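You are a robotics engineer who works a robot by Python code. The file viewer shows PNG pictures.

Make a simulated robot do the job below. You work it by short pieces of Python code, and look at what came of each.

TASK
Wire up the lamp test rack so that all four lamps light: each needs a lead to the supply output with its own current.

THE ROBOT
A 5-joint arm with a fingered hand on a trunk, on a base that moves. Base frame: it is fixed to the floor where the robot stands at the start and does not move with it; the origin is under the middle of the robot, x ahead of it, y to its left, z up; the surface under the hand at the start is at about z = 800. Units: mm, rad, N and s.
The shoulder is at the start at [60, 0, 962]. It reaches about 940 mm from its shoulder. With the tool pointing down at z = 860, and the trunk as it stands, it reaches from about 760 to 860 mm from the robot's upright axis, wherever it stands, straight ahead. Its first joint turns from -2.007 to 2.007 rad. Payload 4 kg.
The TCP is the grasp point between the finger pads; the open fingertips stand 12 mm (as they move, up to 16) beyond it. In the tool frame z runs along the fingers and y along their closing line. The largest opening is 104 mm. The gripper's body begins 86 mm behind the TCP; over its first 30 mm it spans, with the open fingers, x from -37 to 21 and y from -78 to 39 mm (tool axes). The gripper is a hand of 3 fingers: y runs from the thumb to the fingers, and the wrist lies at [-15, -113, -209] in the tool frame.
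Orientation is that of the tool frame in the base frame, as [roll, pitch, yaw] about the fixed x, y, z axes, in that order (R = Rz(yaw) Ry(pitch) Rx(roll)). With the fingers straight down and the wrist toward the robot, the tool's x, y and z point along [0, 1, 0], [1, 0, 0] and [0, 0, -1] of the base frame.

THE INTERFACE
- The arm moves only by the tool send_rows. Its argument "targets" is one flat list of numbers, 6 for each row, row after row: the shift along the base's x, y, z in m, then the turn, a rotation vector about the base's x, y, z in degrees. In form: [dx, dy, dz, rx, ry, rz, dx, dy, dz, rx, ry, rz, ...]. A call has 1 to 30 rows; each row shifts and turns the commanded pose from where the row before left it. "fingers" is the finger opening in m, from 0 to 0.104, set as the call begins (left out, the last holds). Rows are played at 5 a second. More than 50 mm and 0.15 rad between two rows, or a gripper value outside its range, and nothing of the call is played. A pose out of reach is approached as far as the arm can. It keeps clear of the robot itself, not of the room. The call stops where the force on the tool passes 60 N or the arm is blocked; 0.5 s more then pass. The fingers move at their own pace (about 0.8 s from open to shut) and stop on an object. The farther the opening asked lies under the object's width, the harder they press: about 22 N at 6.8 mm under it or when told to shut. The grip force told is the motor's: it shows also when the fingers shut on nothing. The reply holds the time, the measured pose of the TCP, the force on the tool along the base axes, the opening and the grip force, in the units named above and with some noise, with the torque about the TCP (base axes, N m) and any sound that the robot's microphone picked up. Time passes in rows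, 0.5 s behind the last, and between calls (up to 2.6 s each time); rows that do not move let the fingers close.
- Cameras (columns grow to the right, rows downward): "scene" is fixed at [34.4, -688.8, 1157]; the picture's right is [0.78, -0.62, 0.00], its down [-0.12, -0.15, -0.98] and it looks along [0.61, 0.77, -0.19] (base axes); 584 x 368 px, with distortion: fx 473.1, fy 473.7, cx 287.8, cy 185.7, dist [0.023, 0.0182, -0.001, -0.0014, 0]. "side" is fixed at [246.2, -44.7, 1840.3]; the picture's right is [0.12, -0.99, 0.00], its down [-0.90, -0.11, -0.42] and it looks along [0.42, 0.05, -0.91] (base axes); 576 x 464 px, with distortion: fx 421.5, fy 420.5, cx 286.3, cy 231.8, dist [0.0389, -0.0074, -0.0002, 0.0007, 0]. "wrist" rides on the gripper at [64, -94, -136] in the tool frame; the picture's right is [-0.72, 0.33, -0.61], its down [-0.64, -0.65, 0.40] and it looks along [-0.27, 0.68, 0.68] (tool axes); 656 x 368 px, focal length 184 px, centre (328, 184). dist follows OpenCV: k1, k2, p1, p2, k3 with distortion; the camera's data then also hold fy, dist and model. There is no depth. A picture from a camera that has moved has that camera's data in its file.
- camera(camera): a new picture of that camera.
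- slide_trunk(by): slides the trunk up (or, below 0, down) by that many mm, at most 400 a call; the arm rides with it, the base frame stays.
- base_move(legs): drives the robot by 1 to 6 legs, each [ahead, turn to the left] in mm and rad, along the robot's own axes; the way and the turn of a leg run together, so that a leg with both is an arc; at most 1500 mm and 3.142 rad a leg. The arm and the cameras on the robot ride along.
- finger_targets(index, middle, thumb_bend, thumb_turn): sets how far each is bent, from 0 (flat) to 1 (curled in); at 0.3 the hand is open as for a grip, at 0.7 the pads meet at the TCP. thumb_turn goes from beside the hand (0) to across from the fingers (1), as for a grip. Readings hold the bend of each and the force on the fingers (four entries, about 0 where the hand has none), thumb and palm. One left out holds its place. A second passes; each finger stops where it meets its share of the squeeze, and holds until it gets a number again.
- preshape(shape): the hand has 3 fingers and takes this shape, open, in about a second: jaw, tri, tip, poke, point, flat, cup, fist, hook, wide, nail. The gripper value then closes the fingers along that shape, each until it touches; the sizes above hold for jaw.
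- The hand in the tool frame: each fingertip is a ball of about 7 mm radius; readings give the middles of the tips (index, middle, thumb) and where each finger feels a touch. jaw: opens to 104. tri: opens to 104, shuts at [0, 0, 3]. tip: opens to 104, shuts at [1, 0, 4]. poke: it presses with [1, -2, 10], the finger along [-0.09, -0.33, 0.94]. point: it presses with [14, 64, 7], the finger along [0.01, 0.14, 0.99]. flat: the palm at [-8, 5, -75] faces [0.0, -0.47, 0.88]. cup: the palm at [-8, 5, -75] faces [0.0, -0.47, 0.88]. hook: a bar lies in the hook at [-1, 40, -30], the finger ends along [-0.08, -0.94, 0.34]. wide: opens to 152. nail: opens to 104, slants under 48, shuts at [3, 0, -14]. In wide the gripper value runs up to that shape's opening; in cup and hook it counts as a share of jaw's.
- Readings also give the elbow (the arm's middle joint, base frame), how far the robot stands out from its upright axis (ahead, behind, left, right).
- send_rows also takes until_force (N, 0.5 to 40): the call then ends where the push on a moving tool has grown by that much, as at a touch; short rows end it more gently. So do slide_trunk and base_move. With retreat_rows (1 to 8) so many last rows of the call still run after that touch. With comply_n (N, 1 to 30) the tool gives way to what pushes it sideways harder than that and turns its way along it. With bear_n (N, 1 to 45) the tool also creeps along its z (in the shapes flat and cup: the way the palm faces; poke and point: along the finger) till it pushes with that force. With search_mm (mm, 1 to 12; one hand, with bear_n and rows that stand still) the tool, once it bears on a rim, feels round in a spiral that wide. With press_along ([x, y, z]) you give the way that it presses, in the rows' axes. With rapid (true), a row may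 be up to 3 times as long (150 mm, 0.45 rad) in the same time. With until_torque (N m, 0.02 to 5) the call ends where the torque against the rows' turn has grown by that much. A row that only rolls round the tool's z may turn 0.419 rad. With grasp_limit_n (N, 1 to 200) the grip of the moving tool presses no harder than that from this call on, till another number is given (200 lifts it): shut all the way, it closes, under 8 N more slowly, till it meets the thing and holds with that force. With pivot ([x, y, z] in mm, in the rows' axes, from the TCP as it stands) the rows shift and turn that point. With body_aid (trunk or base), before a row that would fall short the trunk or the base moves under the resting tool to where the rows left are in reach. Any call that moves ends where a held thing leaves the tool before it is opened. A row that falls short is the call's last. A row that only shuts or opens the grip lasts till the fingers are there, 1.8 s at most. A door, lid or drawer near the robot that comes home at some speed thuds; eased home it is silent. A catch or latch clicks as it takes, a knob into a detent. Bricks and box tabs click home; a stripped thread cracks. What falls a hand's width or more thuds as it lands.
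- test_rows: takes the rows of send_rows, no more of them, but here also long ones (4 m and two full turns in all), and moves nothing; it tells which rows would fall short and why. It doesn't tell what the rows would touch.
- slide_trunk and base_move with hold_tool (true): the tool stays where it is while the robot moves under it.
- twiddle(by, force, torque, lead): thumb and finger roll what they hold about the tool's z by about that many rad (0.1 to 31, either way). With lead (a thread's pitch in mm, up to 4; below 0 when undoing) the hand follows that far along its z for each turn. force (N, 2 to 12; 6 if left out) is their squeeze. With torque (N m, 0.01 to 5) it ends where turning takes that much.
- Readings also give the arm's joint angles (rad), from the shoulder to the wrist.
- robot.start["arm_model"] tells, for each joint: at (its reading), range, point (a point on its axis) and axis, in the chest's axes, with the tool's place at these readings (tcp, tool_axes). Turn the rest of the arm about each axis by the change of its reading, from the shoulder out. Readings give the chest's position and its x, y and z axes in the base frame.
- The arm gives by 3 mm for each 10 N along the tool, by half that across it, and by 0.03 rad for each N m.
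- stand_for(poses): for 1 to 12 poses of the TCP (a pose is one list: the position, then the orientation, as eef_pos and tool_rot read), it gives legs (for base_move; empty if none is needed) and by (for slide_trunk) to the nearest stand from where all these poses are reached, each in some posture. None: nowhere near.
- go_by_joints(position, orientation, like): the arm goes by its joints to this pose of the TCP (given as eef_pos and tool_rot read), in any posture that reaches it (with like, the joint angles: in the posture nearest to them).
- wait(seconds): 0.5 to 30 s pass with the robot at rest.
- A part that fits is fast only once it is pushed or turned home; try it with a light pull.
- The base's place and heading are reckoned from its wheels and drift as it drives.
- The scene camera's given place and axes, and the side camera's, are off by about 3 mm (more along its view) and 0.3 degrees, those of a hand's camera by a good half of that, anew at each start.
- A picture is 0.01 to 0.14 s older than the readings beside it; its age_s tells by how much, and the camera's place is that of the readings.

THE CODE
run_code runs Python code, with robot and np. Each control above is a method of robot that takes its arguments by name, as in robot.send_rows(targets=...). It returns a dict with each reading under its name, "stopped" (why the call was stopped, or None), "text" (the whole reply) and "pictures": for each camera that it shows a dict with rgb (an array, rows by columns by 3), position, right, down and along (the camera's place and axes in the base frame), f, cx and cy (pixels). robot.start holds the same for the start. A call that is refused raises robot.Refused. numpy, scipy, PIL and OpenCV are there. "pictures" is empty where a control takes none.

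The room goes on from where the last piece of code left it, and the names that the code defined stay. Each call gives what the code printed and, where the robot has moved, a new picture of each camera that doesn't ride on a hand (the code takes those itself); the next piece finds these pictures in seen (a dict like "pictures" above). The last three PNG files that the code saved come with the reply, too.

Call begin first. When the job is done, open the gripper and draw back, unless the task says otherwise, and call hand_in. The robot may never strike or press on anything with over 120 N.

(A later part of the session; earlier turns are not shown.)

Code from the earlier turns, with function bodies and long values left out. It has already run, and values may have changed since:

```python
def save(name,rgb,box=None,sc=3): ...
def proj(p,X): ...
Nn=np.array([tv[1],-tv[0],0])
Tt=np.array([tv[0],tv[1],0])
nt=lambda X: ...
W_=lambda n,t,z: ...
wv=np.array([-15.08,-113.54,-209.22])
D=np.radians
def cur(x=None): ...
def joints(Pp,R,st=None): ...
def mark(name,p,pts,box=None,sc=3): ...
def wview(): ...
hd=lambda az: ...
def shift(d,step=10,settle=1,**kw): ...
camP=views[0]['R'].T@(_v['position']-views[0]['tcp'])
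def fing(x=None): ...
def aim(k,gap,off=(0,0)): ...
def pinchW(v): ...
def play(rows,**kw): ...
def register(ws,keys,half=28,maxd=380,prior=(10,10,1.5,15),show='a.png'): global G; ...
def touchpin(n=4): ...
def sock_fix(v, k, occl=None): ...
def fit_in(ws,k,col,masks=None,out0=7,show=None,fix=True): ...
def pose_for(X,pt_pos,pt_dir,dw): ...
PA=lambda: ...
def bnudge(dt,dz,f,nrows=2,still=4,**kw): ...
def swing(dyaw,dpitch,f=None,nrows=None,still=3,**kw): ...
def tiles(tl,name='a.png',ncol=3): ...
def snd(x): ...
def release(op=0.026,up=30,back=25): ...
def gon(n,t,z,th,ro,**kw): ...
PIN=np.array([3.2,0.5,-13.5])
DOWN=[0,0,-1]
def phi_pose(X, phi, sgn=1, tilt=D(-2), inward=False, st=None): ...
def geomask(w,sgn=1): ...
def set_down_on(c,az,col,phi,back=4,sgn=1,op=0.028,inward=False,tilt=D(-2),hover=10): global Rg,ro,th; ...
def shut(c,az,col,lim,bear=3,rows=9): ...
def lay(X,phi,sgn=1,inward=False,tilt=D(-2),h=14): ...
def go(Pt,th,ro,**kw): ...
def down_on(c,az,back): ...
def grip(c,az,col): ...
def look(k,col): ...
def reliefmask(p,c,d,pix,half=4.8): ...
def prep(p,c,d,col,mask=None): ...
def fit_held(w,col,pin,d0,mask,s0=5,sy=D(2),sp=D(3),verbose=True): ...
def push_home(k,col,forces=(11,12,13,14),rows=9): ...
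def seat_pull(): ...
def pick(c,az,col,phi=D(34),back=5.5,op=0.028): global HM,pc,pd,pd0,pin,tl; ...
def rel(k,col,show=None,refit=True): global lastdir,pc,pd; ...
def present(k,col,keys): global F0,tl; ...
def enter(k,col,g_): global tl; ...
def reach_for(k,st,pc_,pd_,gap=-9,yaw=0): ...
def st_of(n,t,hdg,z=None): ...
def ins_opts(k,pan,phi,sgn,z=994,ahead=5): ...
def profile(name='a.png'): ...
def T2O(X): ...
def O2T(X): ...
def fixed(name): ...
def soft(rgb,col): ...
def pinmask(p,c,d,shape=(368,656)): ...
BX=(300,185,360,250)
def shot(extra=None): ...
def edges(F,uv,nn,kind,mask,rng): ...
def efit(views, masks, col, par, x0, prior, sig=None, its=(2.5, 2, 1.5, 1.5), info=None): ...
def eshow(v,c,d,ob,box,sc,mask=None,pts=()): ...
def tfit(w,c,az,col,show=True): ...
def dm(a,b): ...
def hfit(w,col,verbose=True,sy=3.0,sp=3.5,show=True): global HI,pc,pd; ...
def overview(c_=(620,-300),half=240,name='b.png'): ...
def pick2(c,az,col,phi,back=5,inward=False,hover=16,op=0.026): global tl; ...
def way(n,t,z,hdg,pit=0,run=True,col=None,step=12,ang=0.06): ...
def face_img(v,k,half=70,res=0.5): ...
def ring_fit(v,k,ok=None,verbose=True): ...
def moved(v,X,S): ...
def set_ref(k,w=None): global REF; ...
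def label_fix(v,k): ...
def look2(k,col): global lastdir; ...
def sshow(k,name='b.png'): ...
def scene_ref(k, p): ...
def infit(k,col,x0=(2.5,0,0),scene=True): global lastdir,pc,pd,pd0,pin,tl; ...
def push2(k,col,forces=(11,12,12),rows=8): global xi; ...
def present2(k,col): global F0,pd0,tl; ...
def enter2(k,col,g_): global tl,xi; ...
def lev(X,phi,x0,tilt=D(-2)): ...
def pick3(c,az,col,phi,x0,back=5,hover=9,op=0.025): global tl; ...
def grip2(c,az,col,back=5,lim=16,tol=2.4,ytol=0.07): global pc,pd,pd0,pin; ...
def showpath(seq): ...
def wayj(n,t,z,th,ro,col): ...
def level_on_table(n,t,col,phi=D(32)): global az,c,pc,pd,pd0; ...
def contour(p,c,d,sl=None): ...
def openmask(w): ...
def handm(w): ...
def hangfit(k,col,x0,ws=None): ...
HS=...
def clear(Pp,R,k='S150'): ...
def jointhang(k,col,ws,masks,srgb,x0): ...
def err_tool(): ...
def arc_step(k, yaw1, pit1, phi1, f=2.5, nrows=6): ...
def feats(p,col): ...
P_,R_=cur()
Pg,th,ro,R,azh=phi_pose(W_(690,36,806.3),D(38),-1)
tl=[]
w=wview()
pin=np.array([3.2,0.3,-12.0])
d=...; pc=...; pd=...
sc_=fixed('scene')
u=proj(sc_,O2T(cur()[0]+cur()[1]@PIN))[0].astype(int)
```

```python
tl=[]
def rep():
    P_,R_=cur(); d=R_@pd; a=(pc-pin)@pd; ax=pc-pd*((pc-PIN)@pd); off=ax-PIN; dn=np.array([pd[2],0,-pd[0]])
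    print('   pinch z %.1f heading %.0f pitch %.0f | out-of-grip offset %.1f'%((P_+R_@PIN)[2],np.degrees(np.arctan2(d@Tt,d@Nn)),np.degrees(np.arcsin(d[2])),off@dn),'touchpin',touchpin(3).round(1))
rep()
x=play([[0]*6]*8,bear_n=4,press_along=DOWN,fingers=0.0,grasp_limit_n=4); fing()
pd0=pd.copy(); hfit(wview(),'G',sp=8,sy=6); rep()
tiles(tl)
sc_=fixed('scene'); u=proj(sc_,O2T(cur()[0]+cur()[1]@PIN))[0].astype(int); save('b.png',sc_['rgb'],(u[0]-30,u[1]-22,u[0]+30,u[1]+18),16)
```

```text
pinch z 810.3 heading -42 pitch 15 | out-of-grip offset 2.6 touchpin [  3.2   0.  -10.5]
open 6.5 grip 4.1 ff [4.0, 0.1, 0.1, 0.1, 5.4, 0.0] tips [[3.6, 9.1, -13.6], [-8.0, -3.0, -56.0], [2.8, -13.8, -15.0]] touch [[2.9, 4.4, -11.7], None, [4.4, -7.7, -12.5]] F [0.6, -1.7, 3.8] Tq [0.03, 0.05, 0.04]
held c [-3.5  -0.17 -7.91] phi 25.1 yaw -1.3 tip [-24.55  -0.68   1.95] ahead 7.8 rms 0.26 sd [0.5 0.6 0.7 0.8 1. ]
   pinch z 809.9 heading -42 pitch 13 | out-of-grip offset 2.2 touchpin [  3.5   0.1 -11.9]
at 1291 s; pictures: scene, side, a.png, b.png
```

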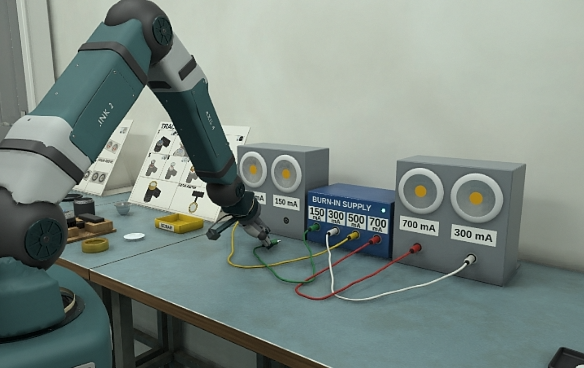

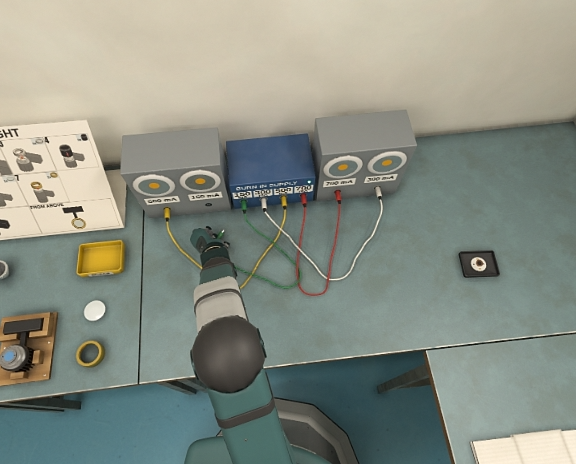

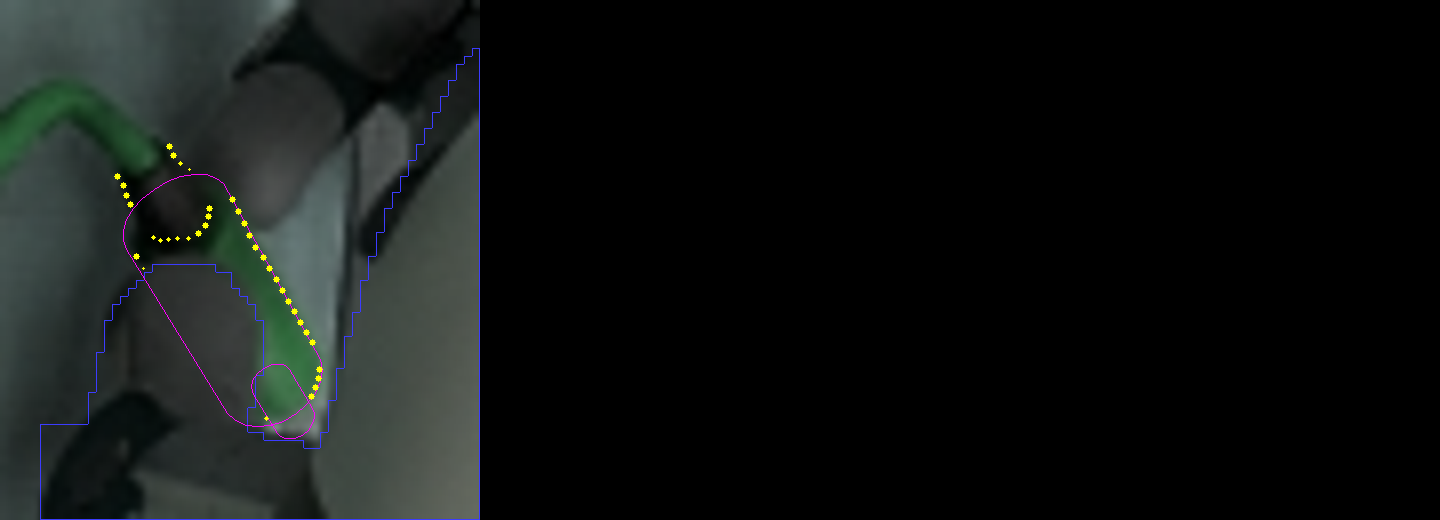

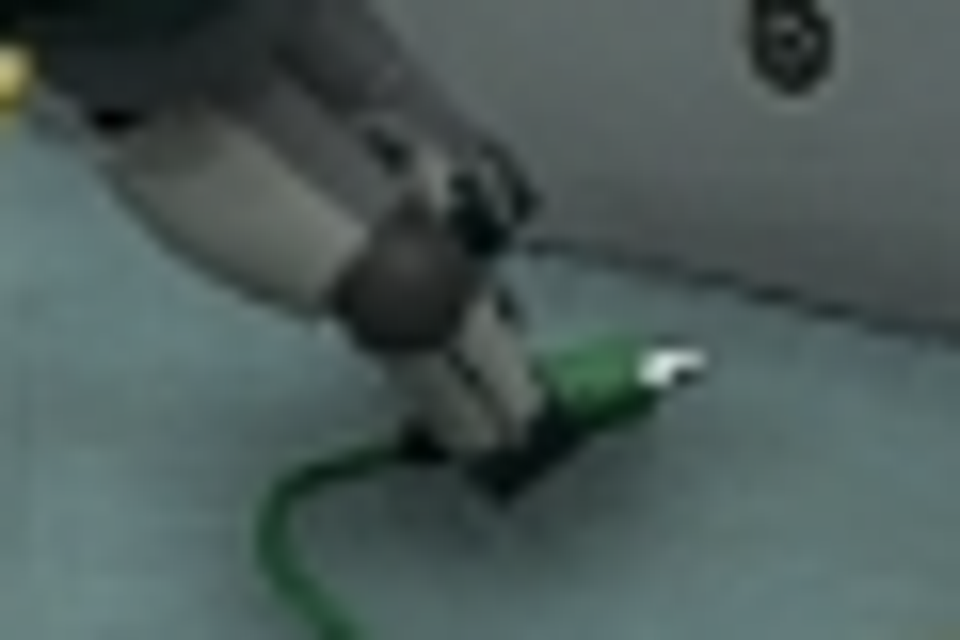

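```python
tl=[]
play([[0]*6]*4,bear_n=3,press_along=DOWN,fingers=0.0,grasp_limit_n=8); fing()
shift([0,0,5],step=2.5,settle=0); play([[0]*6]*2,fingers=0.0,grasp_limit_n=11); shift([0,0,10],step=4,settle=2); fing()
pin=(touchpin(3)+np.array([3.6,0.0,-11.3]))/2; pd0=pd.copy(); hfit(wview(),'G'); rep()
tiles(tl)
for q in [(695,38,835,-30,8),(698,42,850,-15,3),(702,44,858,0,0)]: way(*q,run=False)
Pp,th,ro,R=aim('L150',-9); print(np.degrees([th,ro]),joints(Pp,R),clear(Pp,R,'L150'))
```

```text
open 7.2 grip 7.6 ff [7.2, 0.0, 0.0, 0.0, 8.1, 0.1] tips [[3.6, 9.1, -13.6], [-7.4, -2.8, -58.8], [3.2, -13.3, -15.7]] touch [[2.5, 5.7, -9.3], None, [2.3, -8.4, -11.6]] F [0.2, -1.1, 0.8] Tq [0.03, 0.05, -0.02]
open 6.4 grip 11.0 ff [9.5, 0.1, 0.0, 0.0, 9.7, 0.1] tips [[3.1, 9.1, -13.1], [-7.9, -2.9, -59.0], [3.2, -13.3, -15.7]] touch [[0.3, 3.5, -8.9], None, [1.6, -8.0, -10.0]] F [-0.5, 0.0, 0.1] Tq [-0.02, 0.0, -0.01]
held c [-3.26  0.09 -8.1 ] phi 16.6 yaw -0.9 tip [-25.54  -0.29  -1.45] ahead 5.7 rms 0.29 sd [0.4 0.5 0.6 1.  0.9]
   pinch z 825.8 heading -42 pitch 21 | out-of-grip offset 3.3 touchpin [ 1.4  0.1 -8.5]
(695, 38, 835, -30, 8) [152. -58.] [-0.48  0.64  1.62  0.4  -1.01] 533 tilt 20
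(698, 42, 850, -15, 3) [162. -72.] [-0.5   0.7   1.43  0.7  -1.26] 574 tilt 30
(702, 44, 858, 0, 0) [167. -87.] [-0.51  0.74  1.33  0.84 -1.51] 592 tilt 35
[167.05 -87.97] (array([-0.5 ,  0.94,  1.  ,  0.97, -1.54]), np.float64(644.3803148268214), np.float64(2.9156252501161153)) ('table 22', 'face', array([15., 18., 26., 40.,  8.,  5., 12., 15., 15., 24.,  3., 11.]))
at 1297 s; pictures: scene, side, a.png
```

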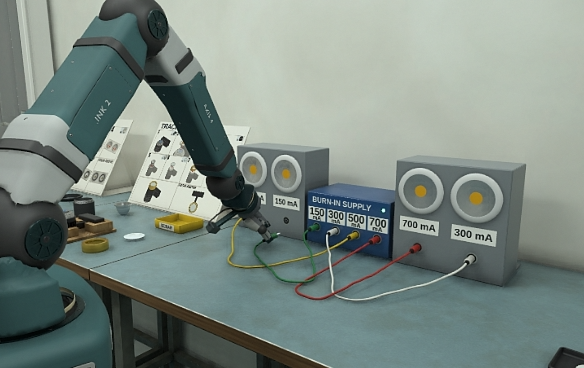

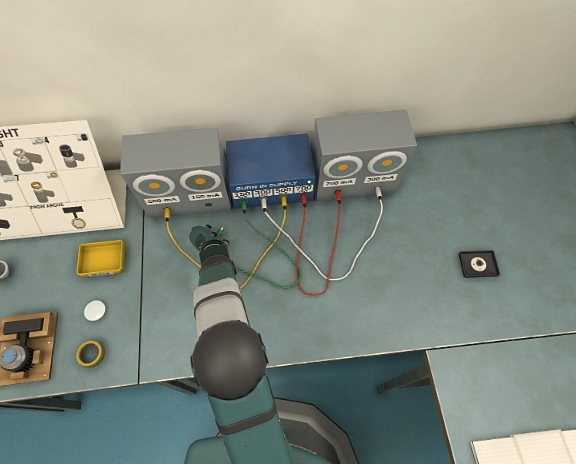

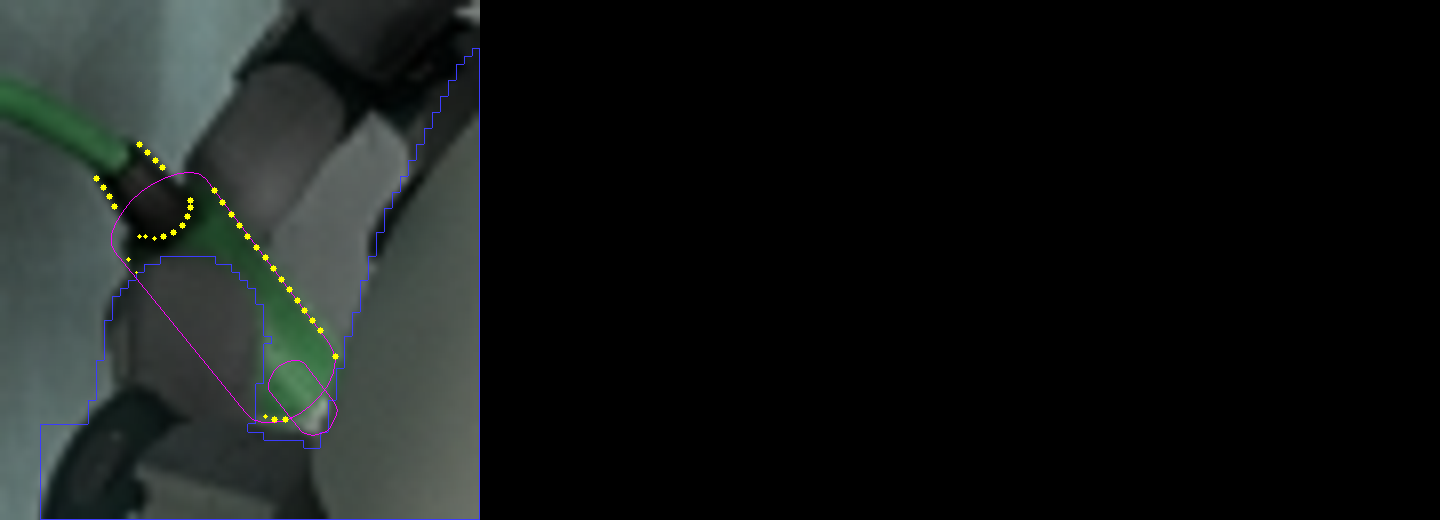

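```python
_pc,_pd=pc.copy(),pd.copy()
for sg in (-1,1):
  for ph in (16,20,24,28,32):
    pd=np.array([sg*np.cos(D(ph)),0,np.sin(D(ph))]); pc=np.array([3.2,0,-11.5])+pd*6
    try:
        Pp,th,ro,R=aim('L150',-9); X=Pp+HS[:,:3]@R.T
        print(sg,ph,np.degrees([th,ro]).round(),round(joints(Pp,R)[1]),'tilt %.0f'%np.degrees(np.arcsin(-R[2,1])),clear(Pp,R,'L150'),nt(X[10]).round(),nt(X[11]).round())
    except Exception as e: print(sg,ph,repr(e))
pc,pd=_pc,_pd
sc_=fixed('scene'); save('b.png',sc_['rgb'],(235,140,335,240),10)
```

```text
-1 16 [167. -87.] 645 tilt 35 ('table 20', 'face', array([13., 16., 23., 38.,  6.,  3.,  9., 14., 14., 23.,  2.,  9.])) [744.  69. 970.] [ 722.   66. 1067.]
-1 20 [164. -89.] 632 tilt 35 ('table 20', 'face', array([14., 16., 25., 43.,  8.,  5., 14., 14., 15., 26., 10., 23.])) [736.  68. 969.] [ 708.   64. 1065.]
-1 24 [161. -92.] 618 tilt 35 ('table 20', 'face', array([14., 17., 27., 47., 10.,  7., 20., 14., 16., 29., 18., 36.])) [728.  67. 968.] [ 695.   62. 1062.]
-1 28 [157. -94.] 604 tilt 35 ('table 20', 'face', array([14., 17., 28., 51., 11.,  9., 25., 15., 17., 31., 26., 49.])) [720.  66. 966.] [ 682.   59. 1058.]
-1 32 [154. -96.] 591 tilt 36 ('table 19', 'face', array([14., 17., 29., 55., 13., 11., 30., 15., 17., 34., 34., 61.])) [713.  65. 963.] [ 670.   57. 1053.]
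1 16 [167. 108.] 601 tilt 40 ('table 19', 'face', array([14., 13., 14., 21., 30., 33., 50., 14., 15., 20., 37., 44.])) [710.  20. 960.] [ 687.   14. 1057.]
1 20 [164. 111.] 587 tilt 41 ('table 18', 'face', array([14., 13., 16., 26., 31., 34., 54., 15., 16., 22., 44., 57.])) [702.  20. 957.] [ 675.   13. 1052.]
1 24 [161. 114.] 575 tilt 43 ('table 17', 'face', array([14., 13., 18., 31., 32., 35., 58., 15., 16., 25., 51., 69.])) [695.  20. 953.] [ 662.   12. 1047.]
1 28 [158. 117.] 562 tilt 44 ('table 17', 'face', array([14., 14., 19., 36., 33., 36., 62., 15., 17., 28., 58., 81.])) [688.  20. 949.] [ 650.   12. 1041.]
1 32 [155. 120.] 551 tilt 46 ('table 16', 'face', array([14., 14., 21., 40., 33., 37., 66., 15., 17., 31., 64., 92.])) [682.  20. 945.] [ 639.   11. 1034.]
at 1297 s; pictures: b.png
```

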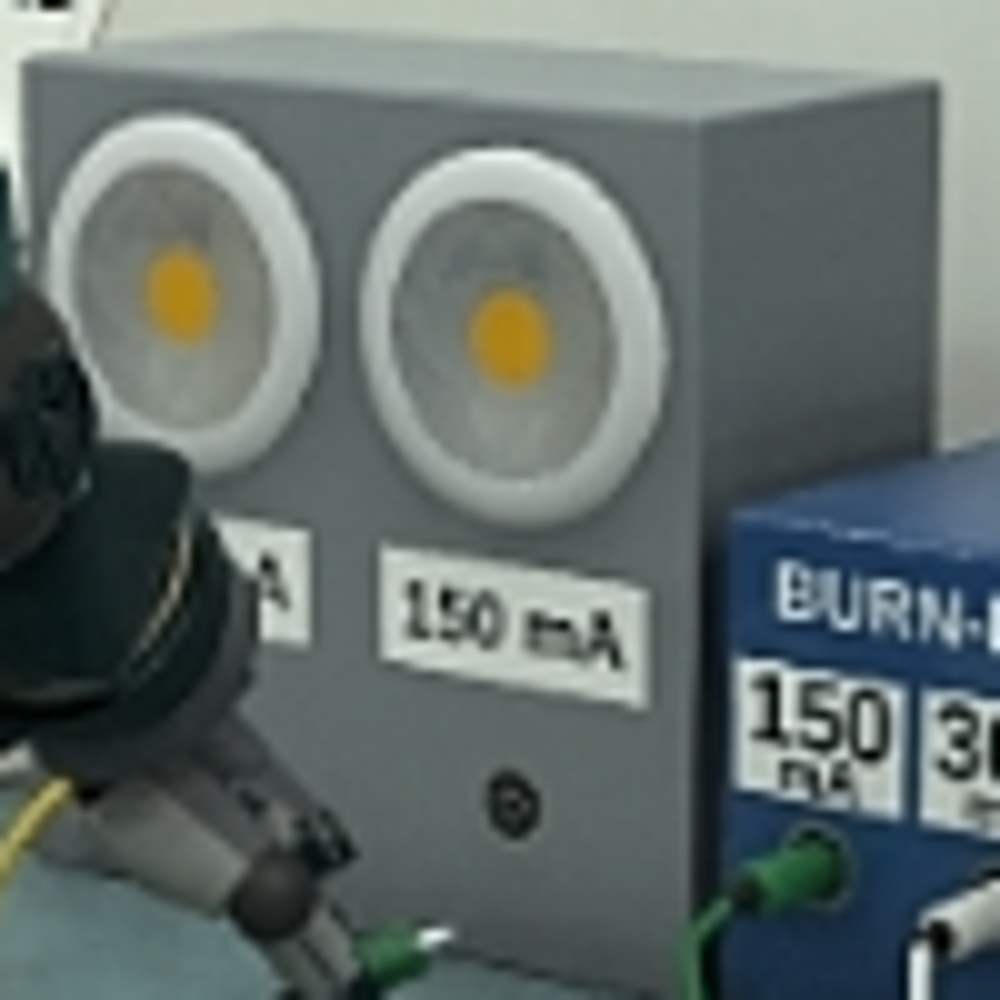

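```python
tl=[]
Pg,th,ro,R,azh=phi_pose(W_(692,34,806.3),D(29),-1); print(np.degrees([th,ro,azh]))
go(Pg+[0,0,12],th,ro,step=6,ang=0.04,settle=2); fing()
play([[0]*6]*2,fingers=0.0,grasp_limit_n=6)
x=shift([0,0,-12],step=1.3,settle=1,until_force=2.5); fing(); print('pinch z %.1f'%(cur()[0]+cur()[1]@PIN)[2])
tl.append(mark(None,wview(),[],BX,8))
play([[0]*6]*3,fingers=0.012); tl.append(mark(None,wview(),[],BX,8))
play([[0]*6]*3,fingers=0.020); fing()
az=azh; c=cur()[0]+cur()[1]@PIN+hd(az)*6; c[2]=806.3
c,az,pct,pdt,v=tfit(wview(),c,az,'G')
tiles(tl)
sc_=fixed('scene'); u=proj(sc_,O2T(cur()[0]+cur()[1]@PIN))[0].astype(int); save('b.png',sc_['rgb'],(u[0]-30,u[1]-22,u[0]+30,u[1]+18),16)
```

```text
[132.62 -41.18 -47.22]
go err [-0.6  -1.56 -1.93] [0.08 0.16] F [0.1, -0.1, 0.3]
open 6.0 grip 10.9 ff [9.3, 0.0, 0.1, 0.0, 9.7, 0.0] tips [[3.1, 9.1, -13.1], [-7.9, -2.9, -59.0], [3.2, -13.3, -15.7]] touch [[-0.3, 3.7, -9.5], None, [1.3, -8.0, -10.2]] F [0.1, -0.1, 0.3] Tq [0.04, -0.01, 0.01]
STOP stopped in row 9: the force on the tool changed by as much as was asked; the commanded pos
open 6.5 grip 6.2 ff [6.1, 0.1, 0.0, 0.0, 6.8, 0.0] tips [[3.1, 9.1, -13.1], [-7.9, -2.9, -59.0], [1.9, -12.8, -14.8]] touch [[0.5, 3.5, -10.5], None, [1.9, -6.9, -10.9]] F [-1.0, 0.4, 1.5] Tq [-0.01, 0.02, 0.04]
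pinch z 809.7
open 19.8 grip 0.0 ff [0.2, 0.1, 0.0, 0.1, 0.4, 0.0] tips [[2.0, 16.9, -12.9], [-8.6, -4.1, -47.4], [3.8, -18.3, -15.5]] touch [None, None, [7.8, -12.6, -14.0]] F [-0.5, 0.6, 0.7] Tq [-0.01, 0.01, 0.02]
G [706.7  26.4] az -55.3 rms 0.40 | in tool [-7.14  7.88 -4.12] phi 28.6 yaw -7.9 ahead 12.4
at 1305 s; pictures: scene, side, a.png, b.png
```

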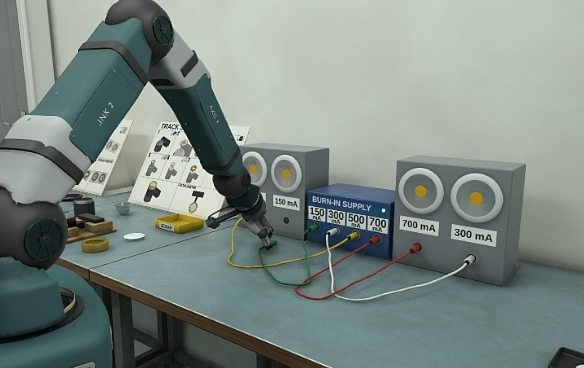

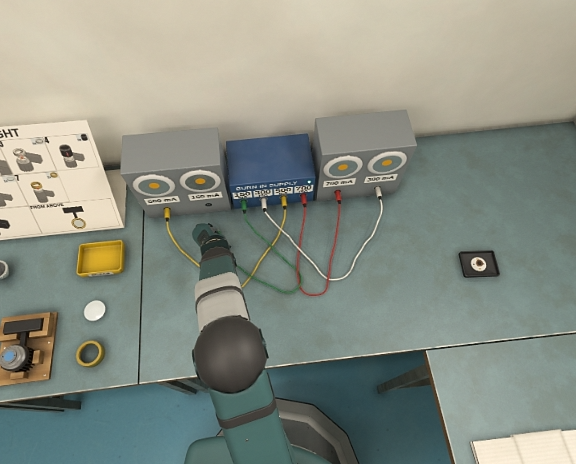

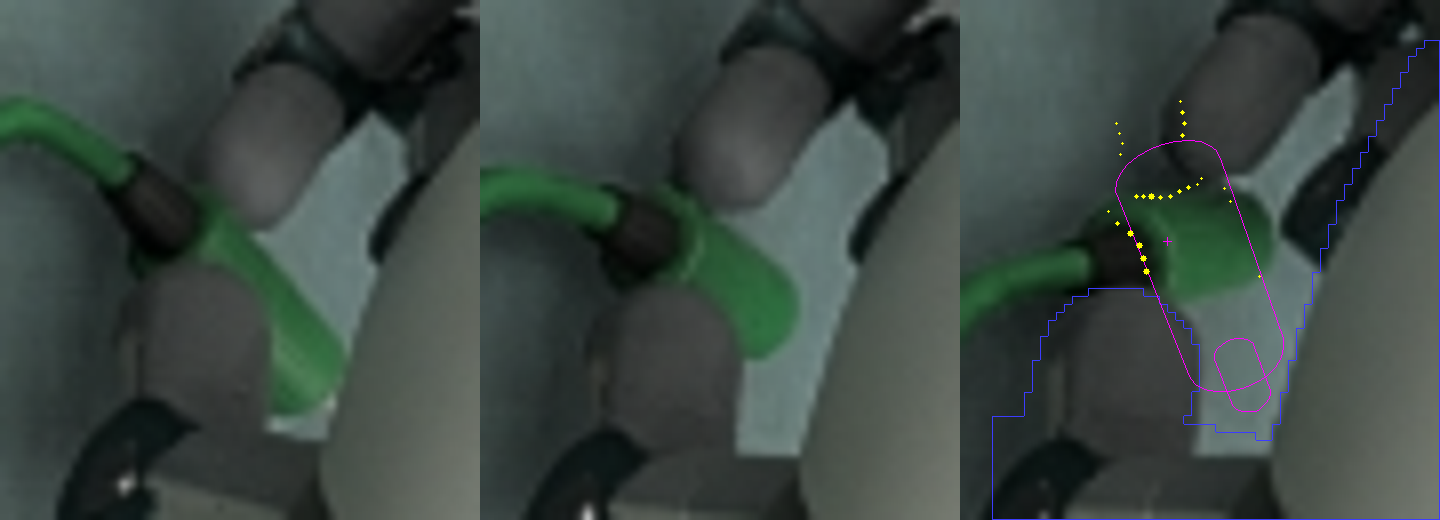

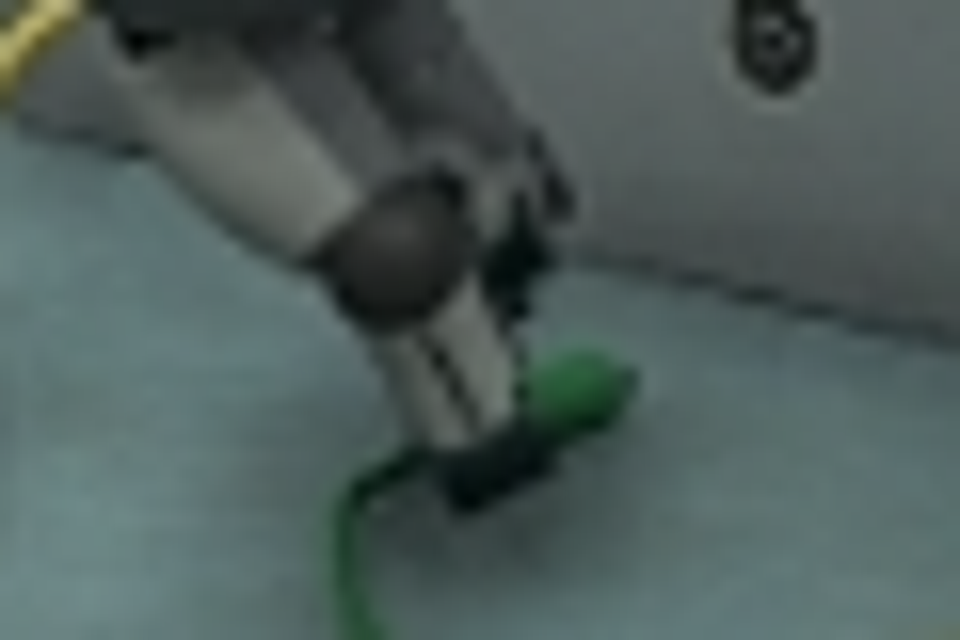

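```python
tl=[]
c=cur()[0]+cur()[1]@PIN+hd(azh)*6; c[2]=806.3
c,az,pct,pdt,v=tfit(wview(),c,azh+D(32),'G')
print('pinch',nt(pinchW(v)))
tiles(tl)
```

```text
G [699.24  29.43] az -2.0 rms 0.31 | in tool [-0.82  4.45 -7.73] phi 30.8 yaw 45.4 ahead 7.3
pinch [691.99  31.33 809.28]
at 1305 s; pictures: a.png
```

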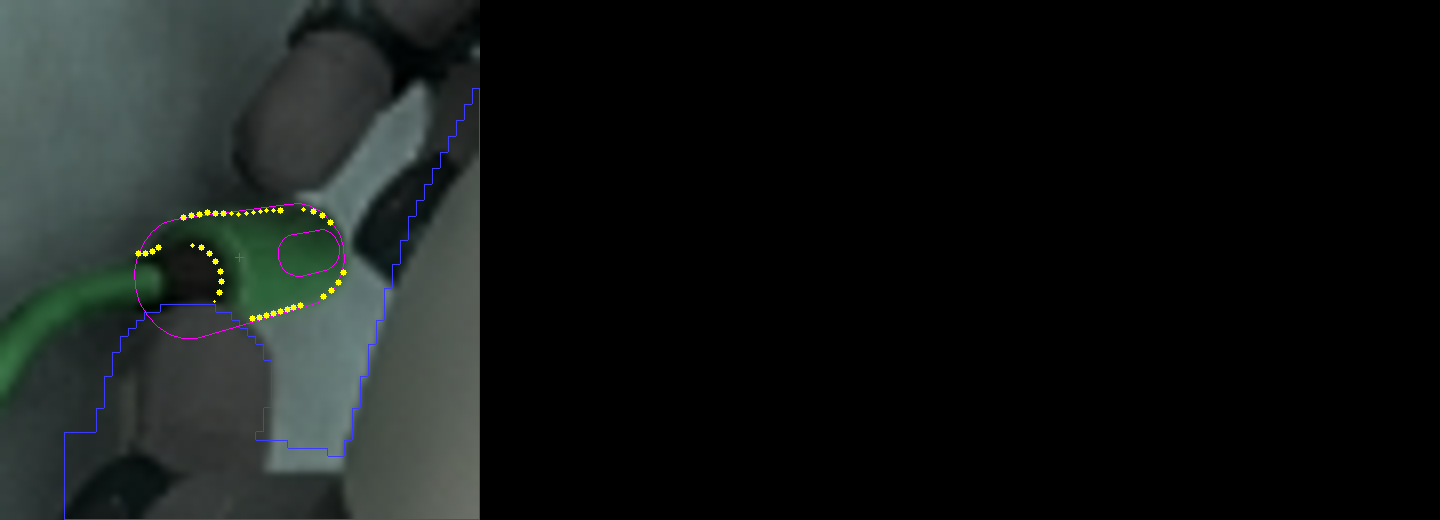

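```python
tl=[]
try:
    shift([0,0,1.5],settle=0); shift(hd(azh)*3.2+hd(azh+np.pi/2)*1.0,step=1.5); shift([0,0,-4],step=1.0,settle=0,until_force=2.5); fing()
    c,az,pct,pdt,v=tfit(wview(),c,az,'G')
    play([[0]*6]*3,bear_n=2,press_along=DOWN,fingers=0.013,grasp_limit_n=6); fing(); tl.append(mark(None,wview(),[],BX,8))
    play([[0]*6]*9,bear_n=3,press_along=DOWN,fingers=0.0,grasp_limit_n=8); fing()
    c=cur()[0]+cur()[1]@PIN+hd(azh)*4; c[2]=806.3
    c,az,pct,pdt,v=tfit(wview(),c,azh+D(5),'G'); print('pinch',nt(pinchW(v)))
finally: tiles(tl)
```

```text
open 19.9 grip 0.0 ff [0.7, 0.0, 0.0, 0.0, 1.6, 0.0] tips [[3.1, 17.0, -13.1], [-8.6, -4.1, -47.4], [1.8, -17.6, -14.5]] touch [[5.0, 13.3, -5.7], None, [7.9, -14.3, -8.7]] F [-0.9, 1.1, 1.8] Tq [0.0, 0.05, 0.03]
G [703.43  28.37] az -5.1 rms 0.30 | in tool [-1.91  5.3  -9.39] phi 30.7 yaw 42.4 ahead 8.0
open 12.5 grip 0.9 ff [3.1, 0.0, 0.1, 0.0, 2.4, 0.1] tips [[3.0, 12.8, -13.8], [-8.2, -3.4, -52.7], [2.1, -14.0, -16.3]] touch [[4.1, 7.6, -8.1], None, [3.8, -7.6, -10.7]] F [-0.5, 0.4, 3.7] Tq [0.03, -0.01, 0.0]
open 9.7 grip 7.3 ff [7.6, 0.0, 0.1, 0.1, 8.6, 0.0] tips [[2.7, 10.2, -13.9], [-9.1, -3.1, -57.7], [2.0, -11.5, -15.8]] touch [[0.4, 6.5, -9.5], None, [1.1, -6.7, -9.6]] F [0.2, 0.0, 3.8] Tq [0.03, -0.01, 0.02]
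G [695.8   31.44] az -43.3 rms 0.74 | in tool [  3.52   2.67 -12.86] phi 29.0 yaw 4.2 ahead 0.2
pinch [694.16  29.98 806.94]
at 1311 s; pictures: scene, side, a.png
```

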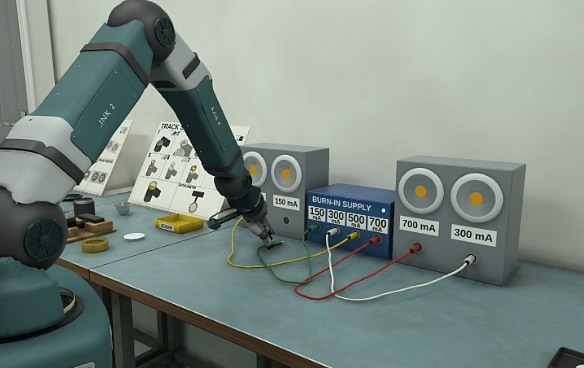

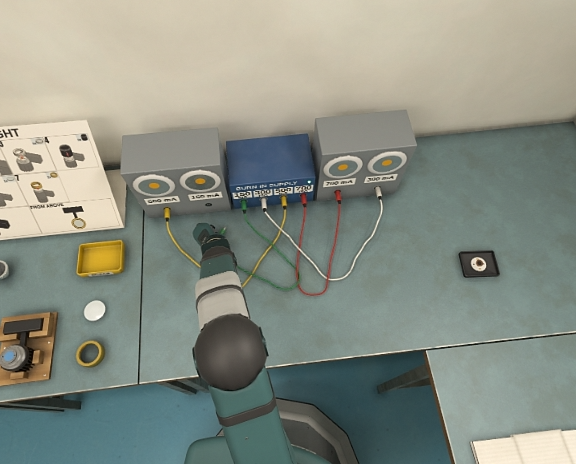

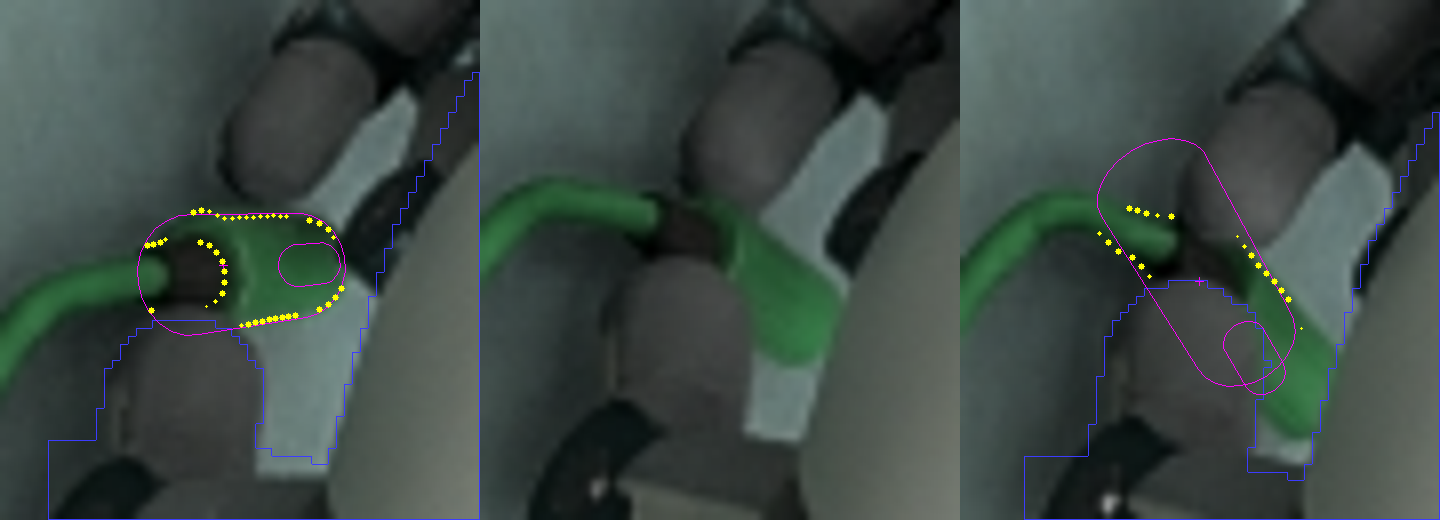

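```python
tl=[]
try:
    c=cur()[0]+cur()[1]@PIN+hd(azh)*12; c[2]=806.3
    c,az,pct,pdt,v=tfit(wview(),c,azh+D(10),'G'); print('pinch',nt(pinchW(v)))
finally: tiles(tl)
sc_=fixed('scene'); u=proj(sc_,O2T(cur()[0]+cur()[1]@PIN))[0].astype(int); save('b.png',sc_['rgb'],(u[0]-30,u[1]-22,u[0]+30,u[1]+18),16)
overview((660,-20),180,'c.png')
```

```text
G [708.02  21.6 ] az -33.0 rms 0.35 | in tool [-10.03   5.02  -5.31] phi 29.4 yaw 14.5 ahead 16.2
pinch [694.16  29.98 806.94]
at 1311 s; pictures: a.png, b.png, c.png
```

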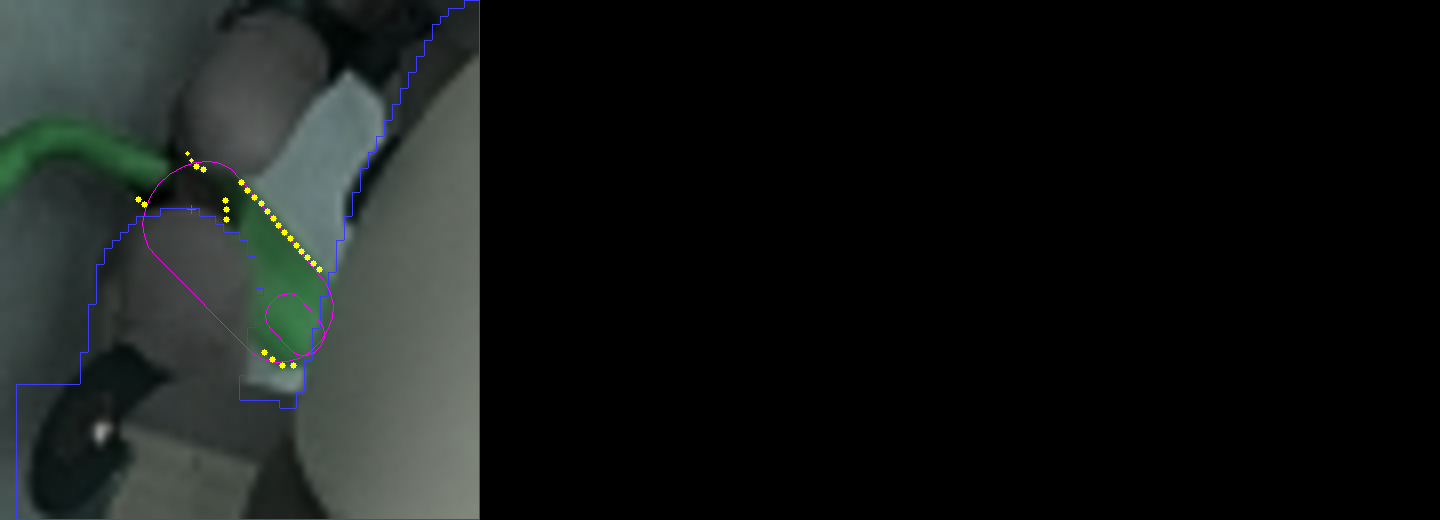

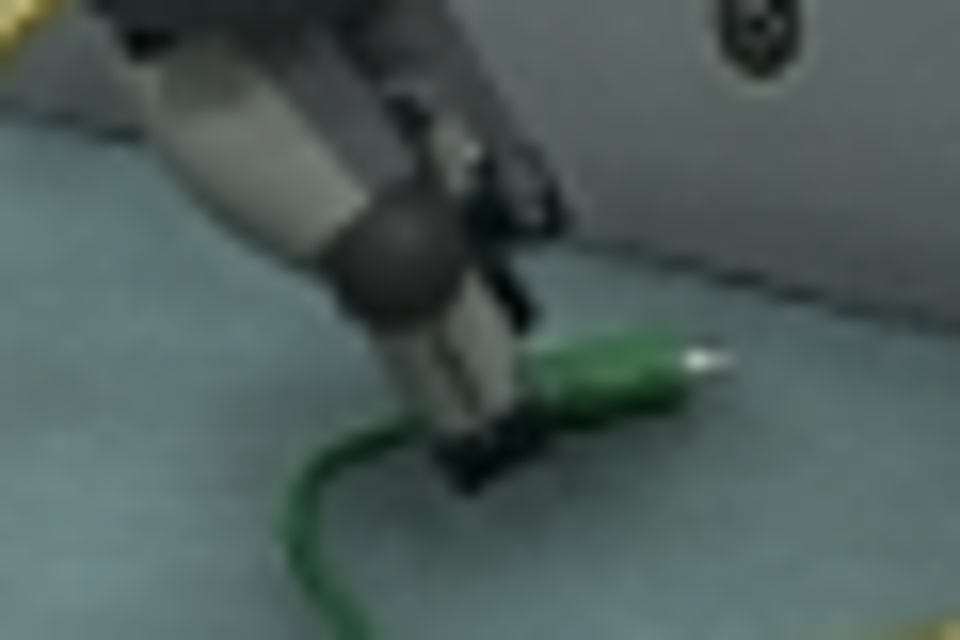

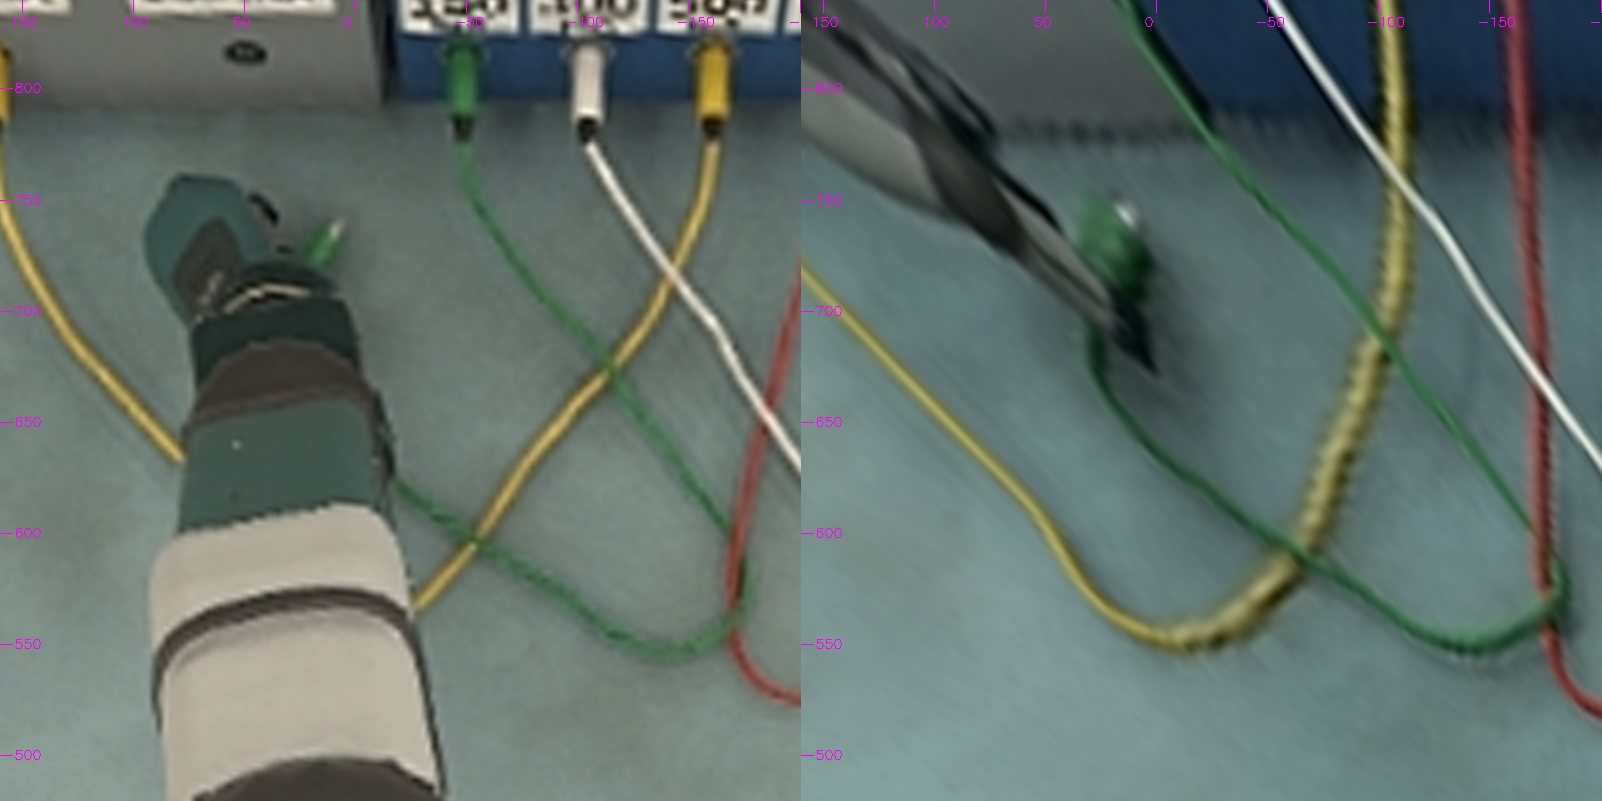

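```python
tl=[]
try:
    play([[0]*6]*3,fingers=0.019); shift([0,0,2.5],settle=0)
    c,az,pct,pdt,v=tfit(wview(),c,az+D(20),'G')
    d=c-pinchW(v); d[2]=0; print(nt(d)); d=d*(1-1.5/np.linalg.norm(d)); assert np.linalg.norm(d)<20
    shift(d,step=2.5,settle=2); fing()
    c,az,pct,pdt,v=tfit(wview(),c,az,'G'); print('pinch',nt(pinchW(v)))
finally: tiles(tl)
```

```text
G [709.14  27.82] az -3.0 rms 0.30 | in tool [-5.82  9.21 -6.18] phi 30.7 yaw 44.4 ahead 14.3
[14.2 -2.5  0. ]
open 19.8 grip 0.0 ff [0.1, 0.0, 0.0, 0.1, 0.2, 0.0] tips [[3.2, 17.6, -13.5], [-9.3, -3.8, -48.9], [1.8, -18.1, -14.7]] touch None F [-0.8, -0.1, 0.3] Tq [0.02, 0.02, -0.01]
G [718.64  27.23] az -3.7 rms 0.31 | in tool [-4.7   7.89 -8.09] phi 30.7 yaw 44.2 ahead 12.0
pinch [706.75  29.33 806.99]
at 1315 s; pictures: scene, side, a.png
```

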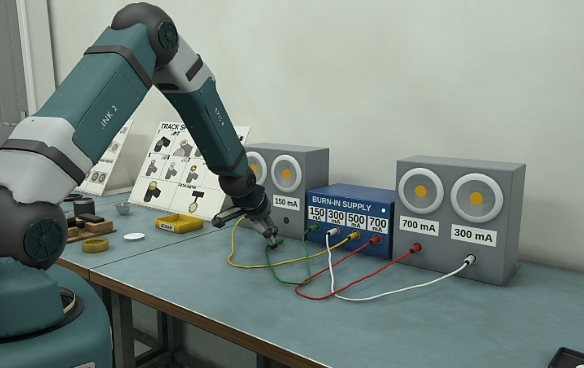

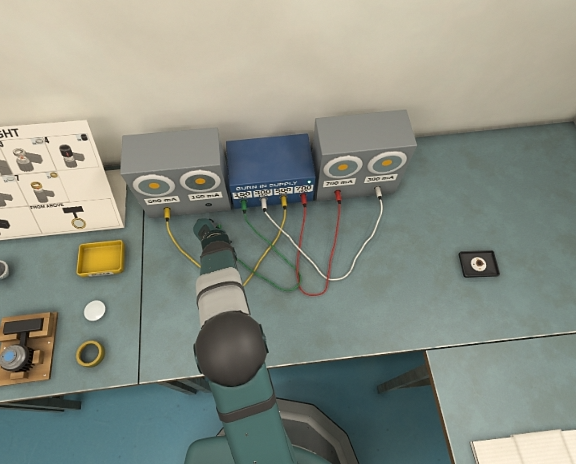

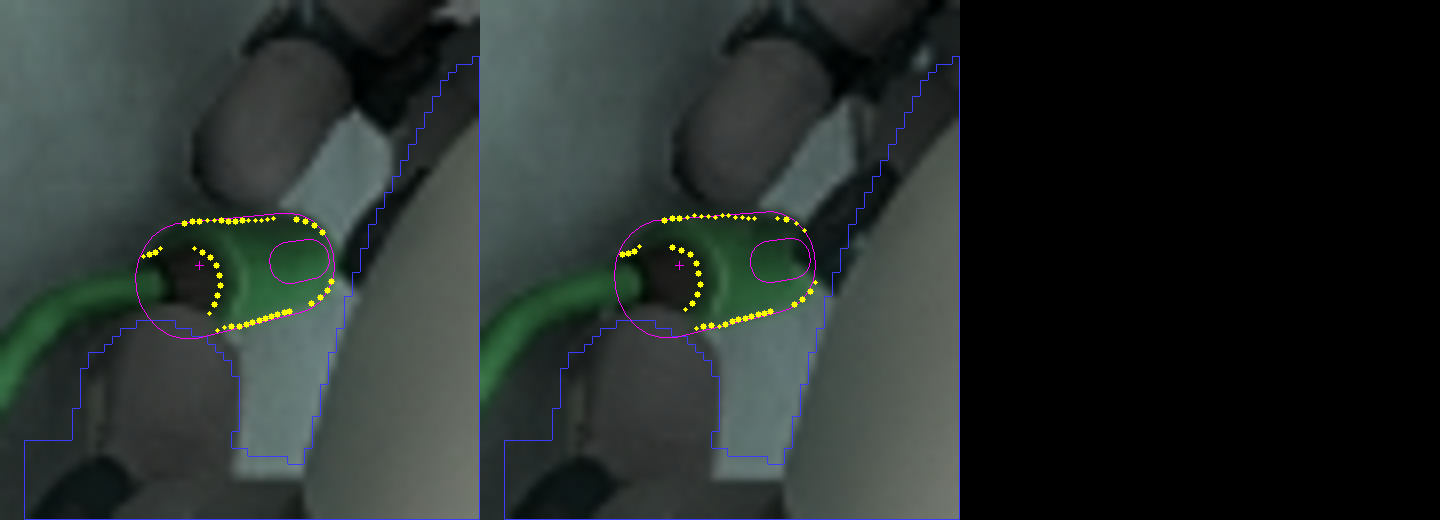

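```python
tl=[]
try:
    shift([0,0,-4],step=1.0,settle=0,until_force=2.0)
    play([[0]*6]*10,bear_n=2.5,press_along=DOWN,fingers=0.0,grasp_limit_n=8); fing(); tl.append(mark(None,wview(),[],BX,8))
    shift([0,0,5],step=2.5); fing(); tl.append(mark(None,wview(),[],BX,8))
    for (n_,t_) in [(670,42),(632,50)]:
        Pg,th,ro,R,azh=phi_pose(W_(n_,t_,812),D(29),-1); go(Pg,th,ro,step=7,ang=0.04,settle=1); fing(); tl.append(mark(None,wview(),[],BX,8))
finally: tiles(tl)
overview((660,-20),180,'b.png')
```

```text
STOP stopped in row 4: the force on the tool changed by as much as was asked; the commanded pos
open 4.9 grip 7.9 ff [8.2, 0.0, 0.0, 0.0, 6.6, 0.0] tips [[4.6, 7.0, -13.6], [-9.0, -2.6, -57.6], [2.8, -11.4, -15.9]] touch [[2.7, 1.5, -8.7], None, [1.6, -5.1, -10.9]] F [-0.3, 0.3, 2.7] Tq [0.02, 0.02, 0.05]
open 3.7 grip 3.8 ff [2.8, 0.0, 0.0, 0.0, 3.0, 0.0] tips [[4.6, 7.0, -13.6], [-9.4, -3.3, -57.4], [2.8, -11.4, -15.9]] touch [[0.2, 1.4, -10.3], None, [2.6, -5.3, -12.4]] F [-0.8, -0.4, 0.0] Tq [-0.01, 0.01, 0.04]
go err [ 0.15  1.93 -0.73] [-0.03  0.27] F [0.3, -0.2, -0.1]
open 3.7 grip 3.2 ff [2.6, 0.0, 0.0, 0.0, 2.8, 0.0] tips [[4.6, 7.0, -13.6], [-9.2, -2.7, -57.0], [2.8, -11.4, -15.9]] touch [[1.0, 2.1, -10.1], None, [2.2, -5.0, -12.3]] F [0.3, -0.2, -0.1] Tq [0.03, -0.02, 0.03]
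go err [-0.18  1.88 -1.33] [-0.09  0.27] F [-0.1, -0.2, 0.2]
open 3.7 grip 3.2 ff [2.7, 0.0, 0.0, 0.1, 2.9, 0.1] tips [[4.6, 7.0, -13.6], [-9.2, -2.7, -57.0], [2.8, -11.4, -15.9]] touch [[0.7, 1.8, -10.2], None, [2.3, -4.9, -11.3]] F [-0.1, -0.2, 0.2] Tq [0.0, 0.03, -0.01]
at 1323 s; pictures: scene, side, a.png, b.png
```

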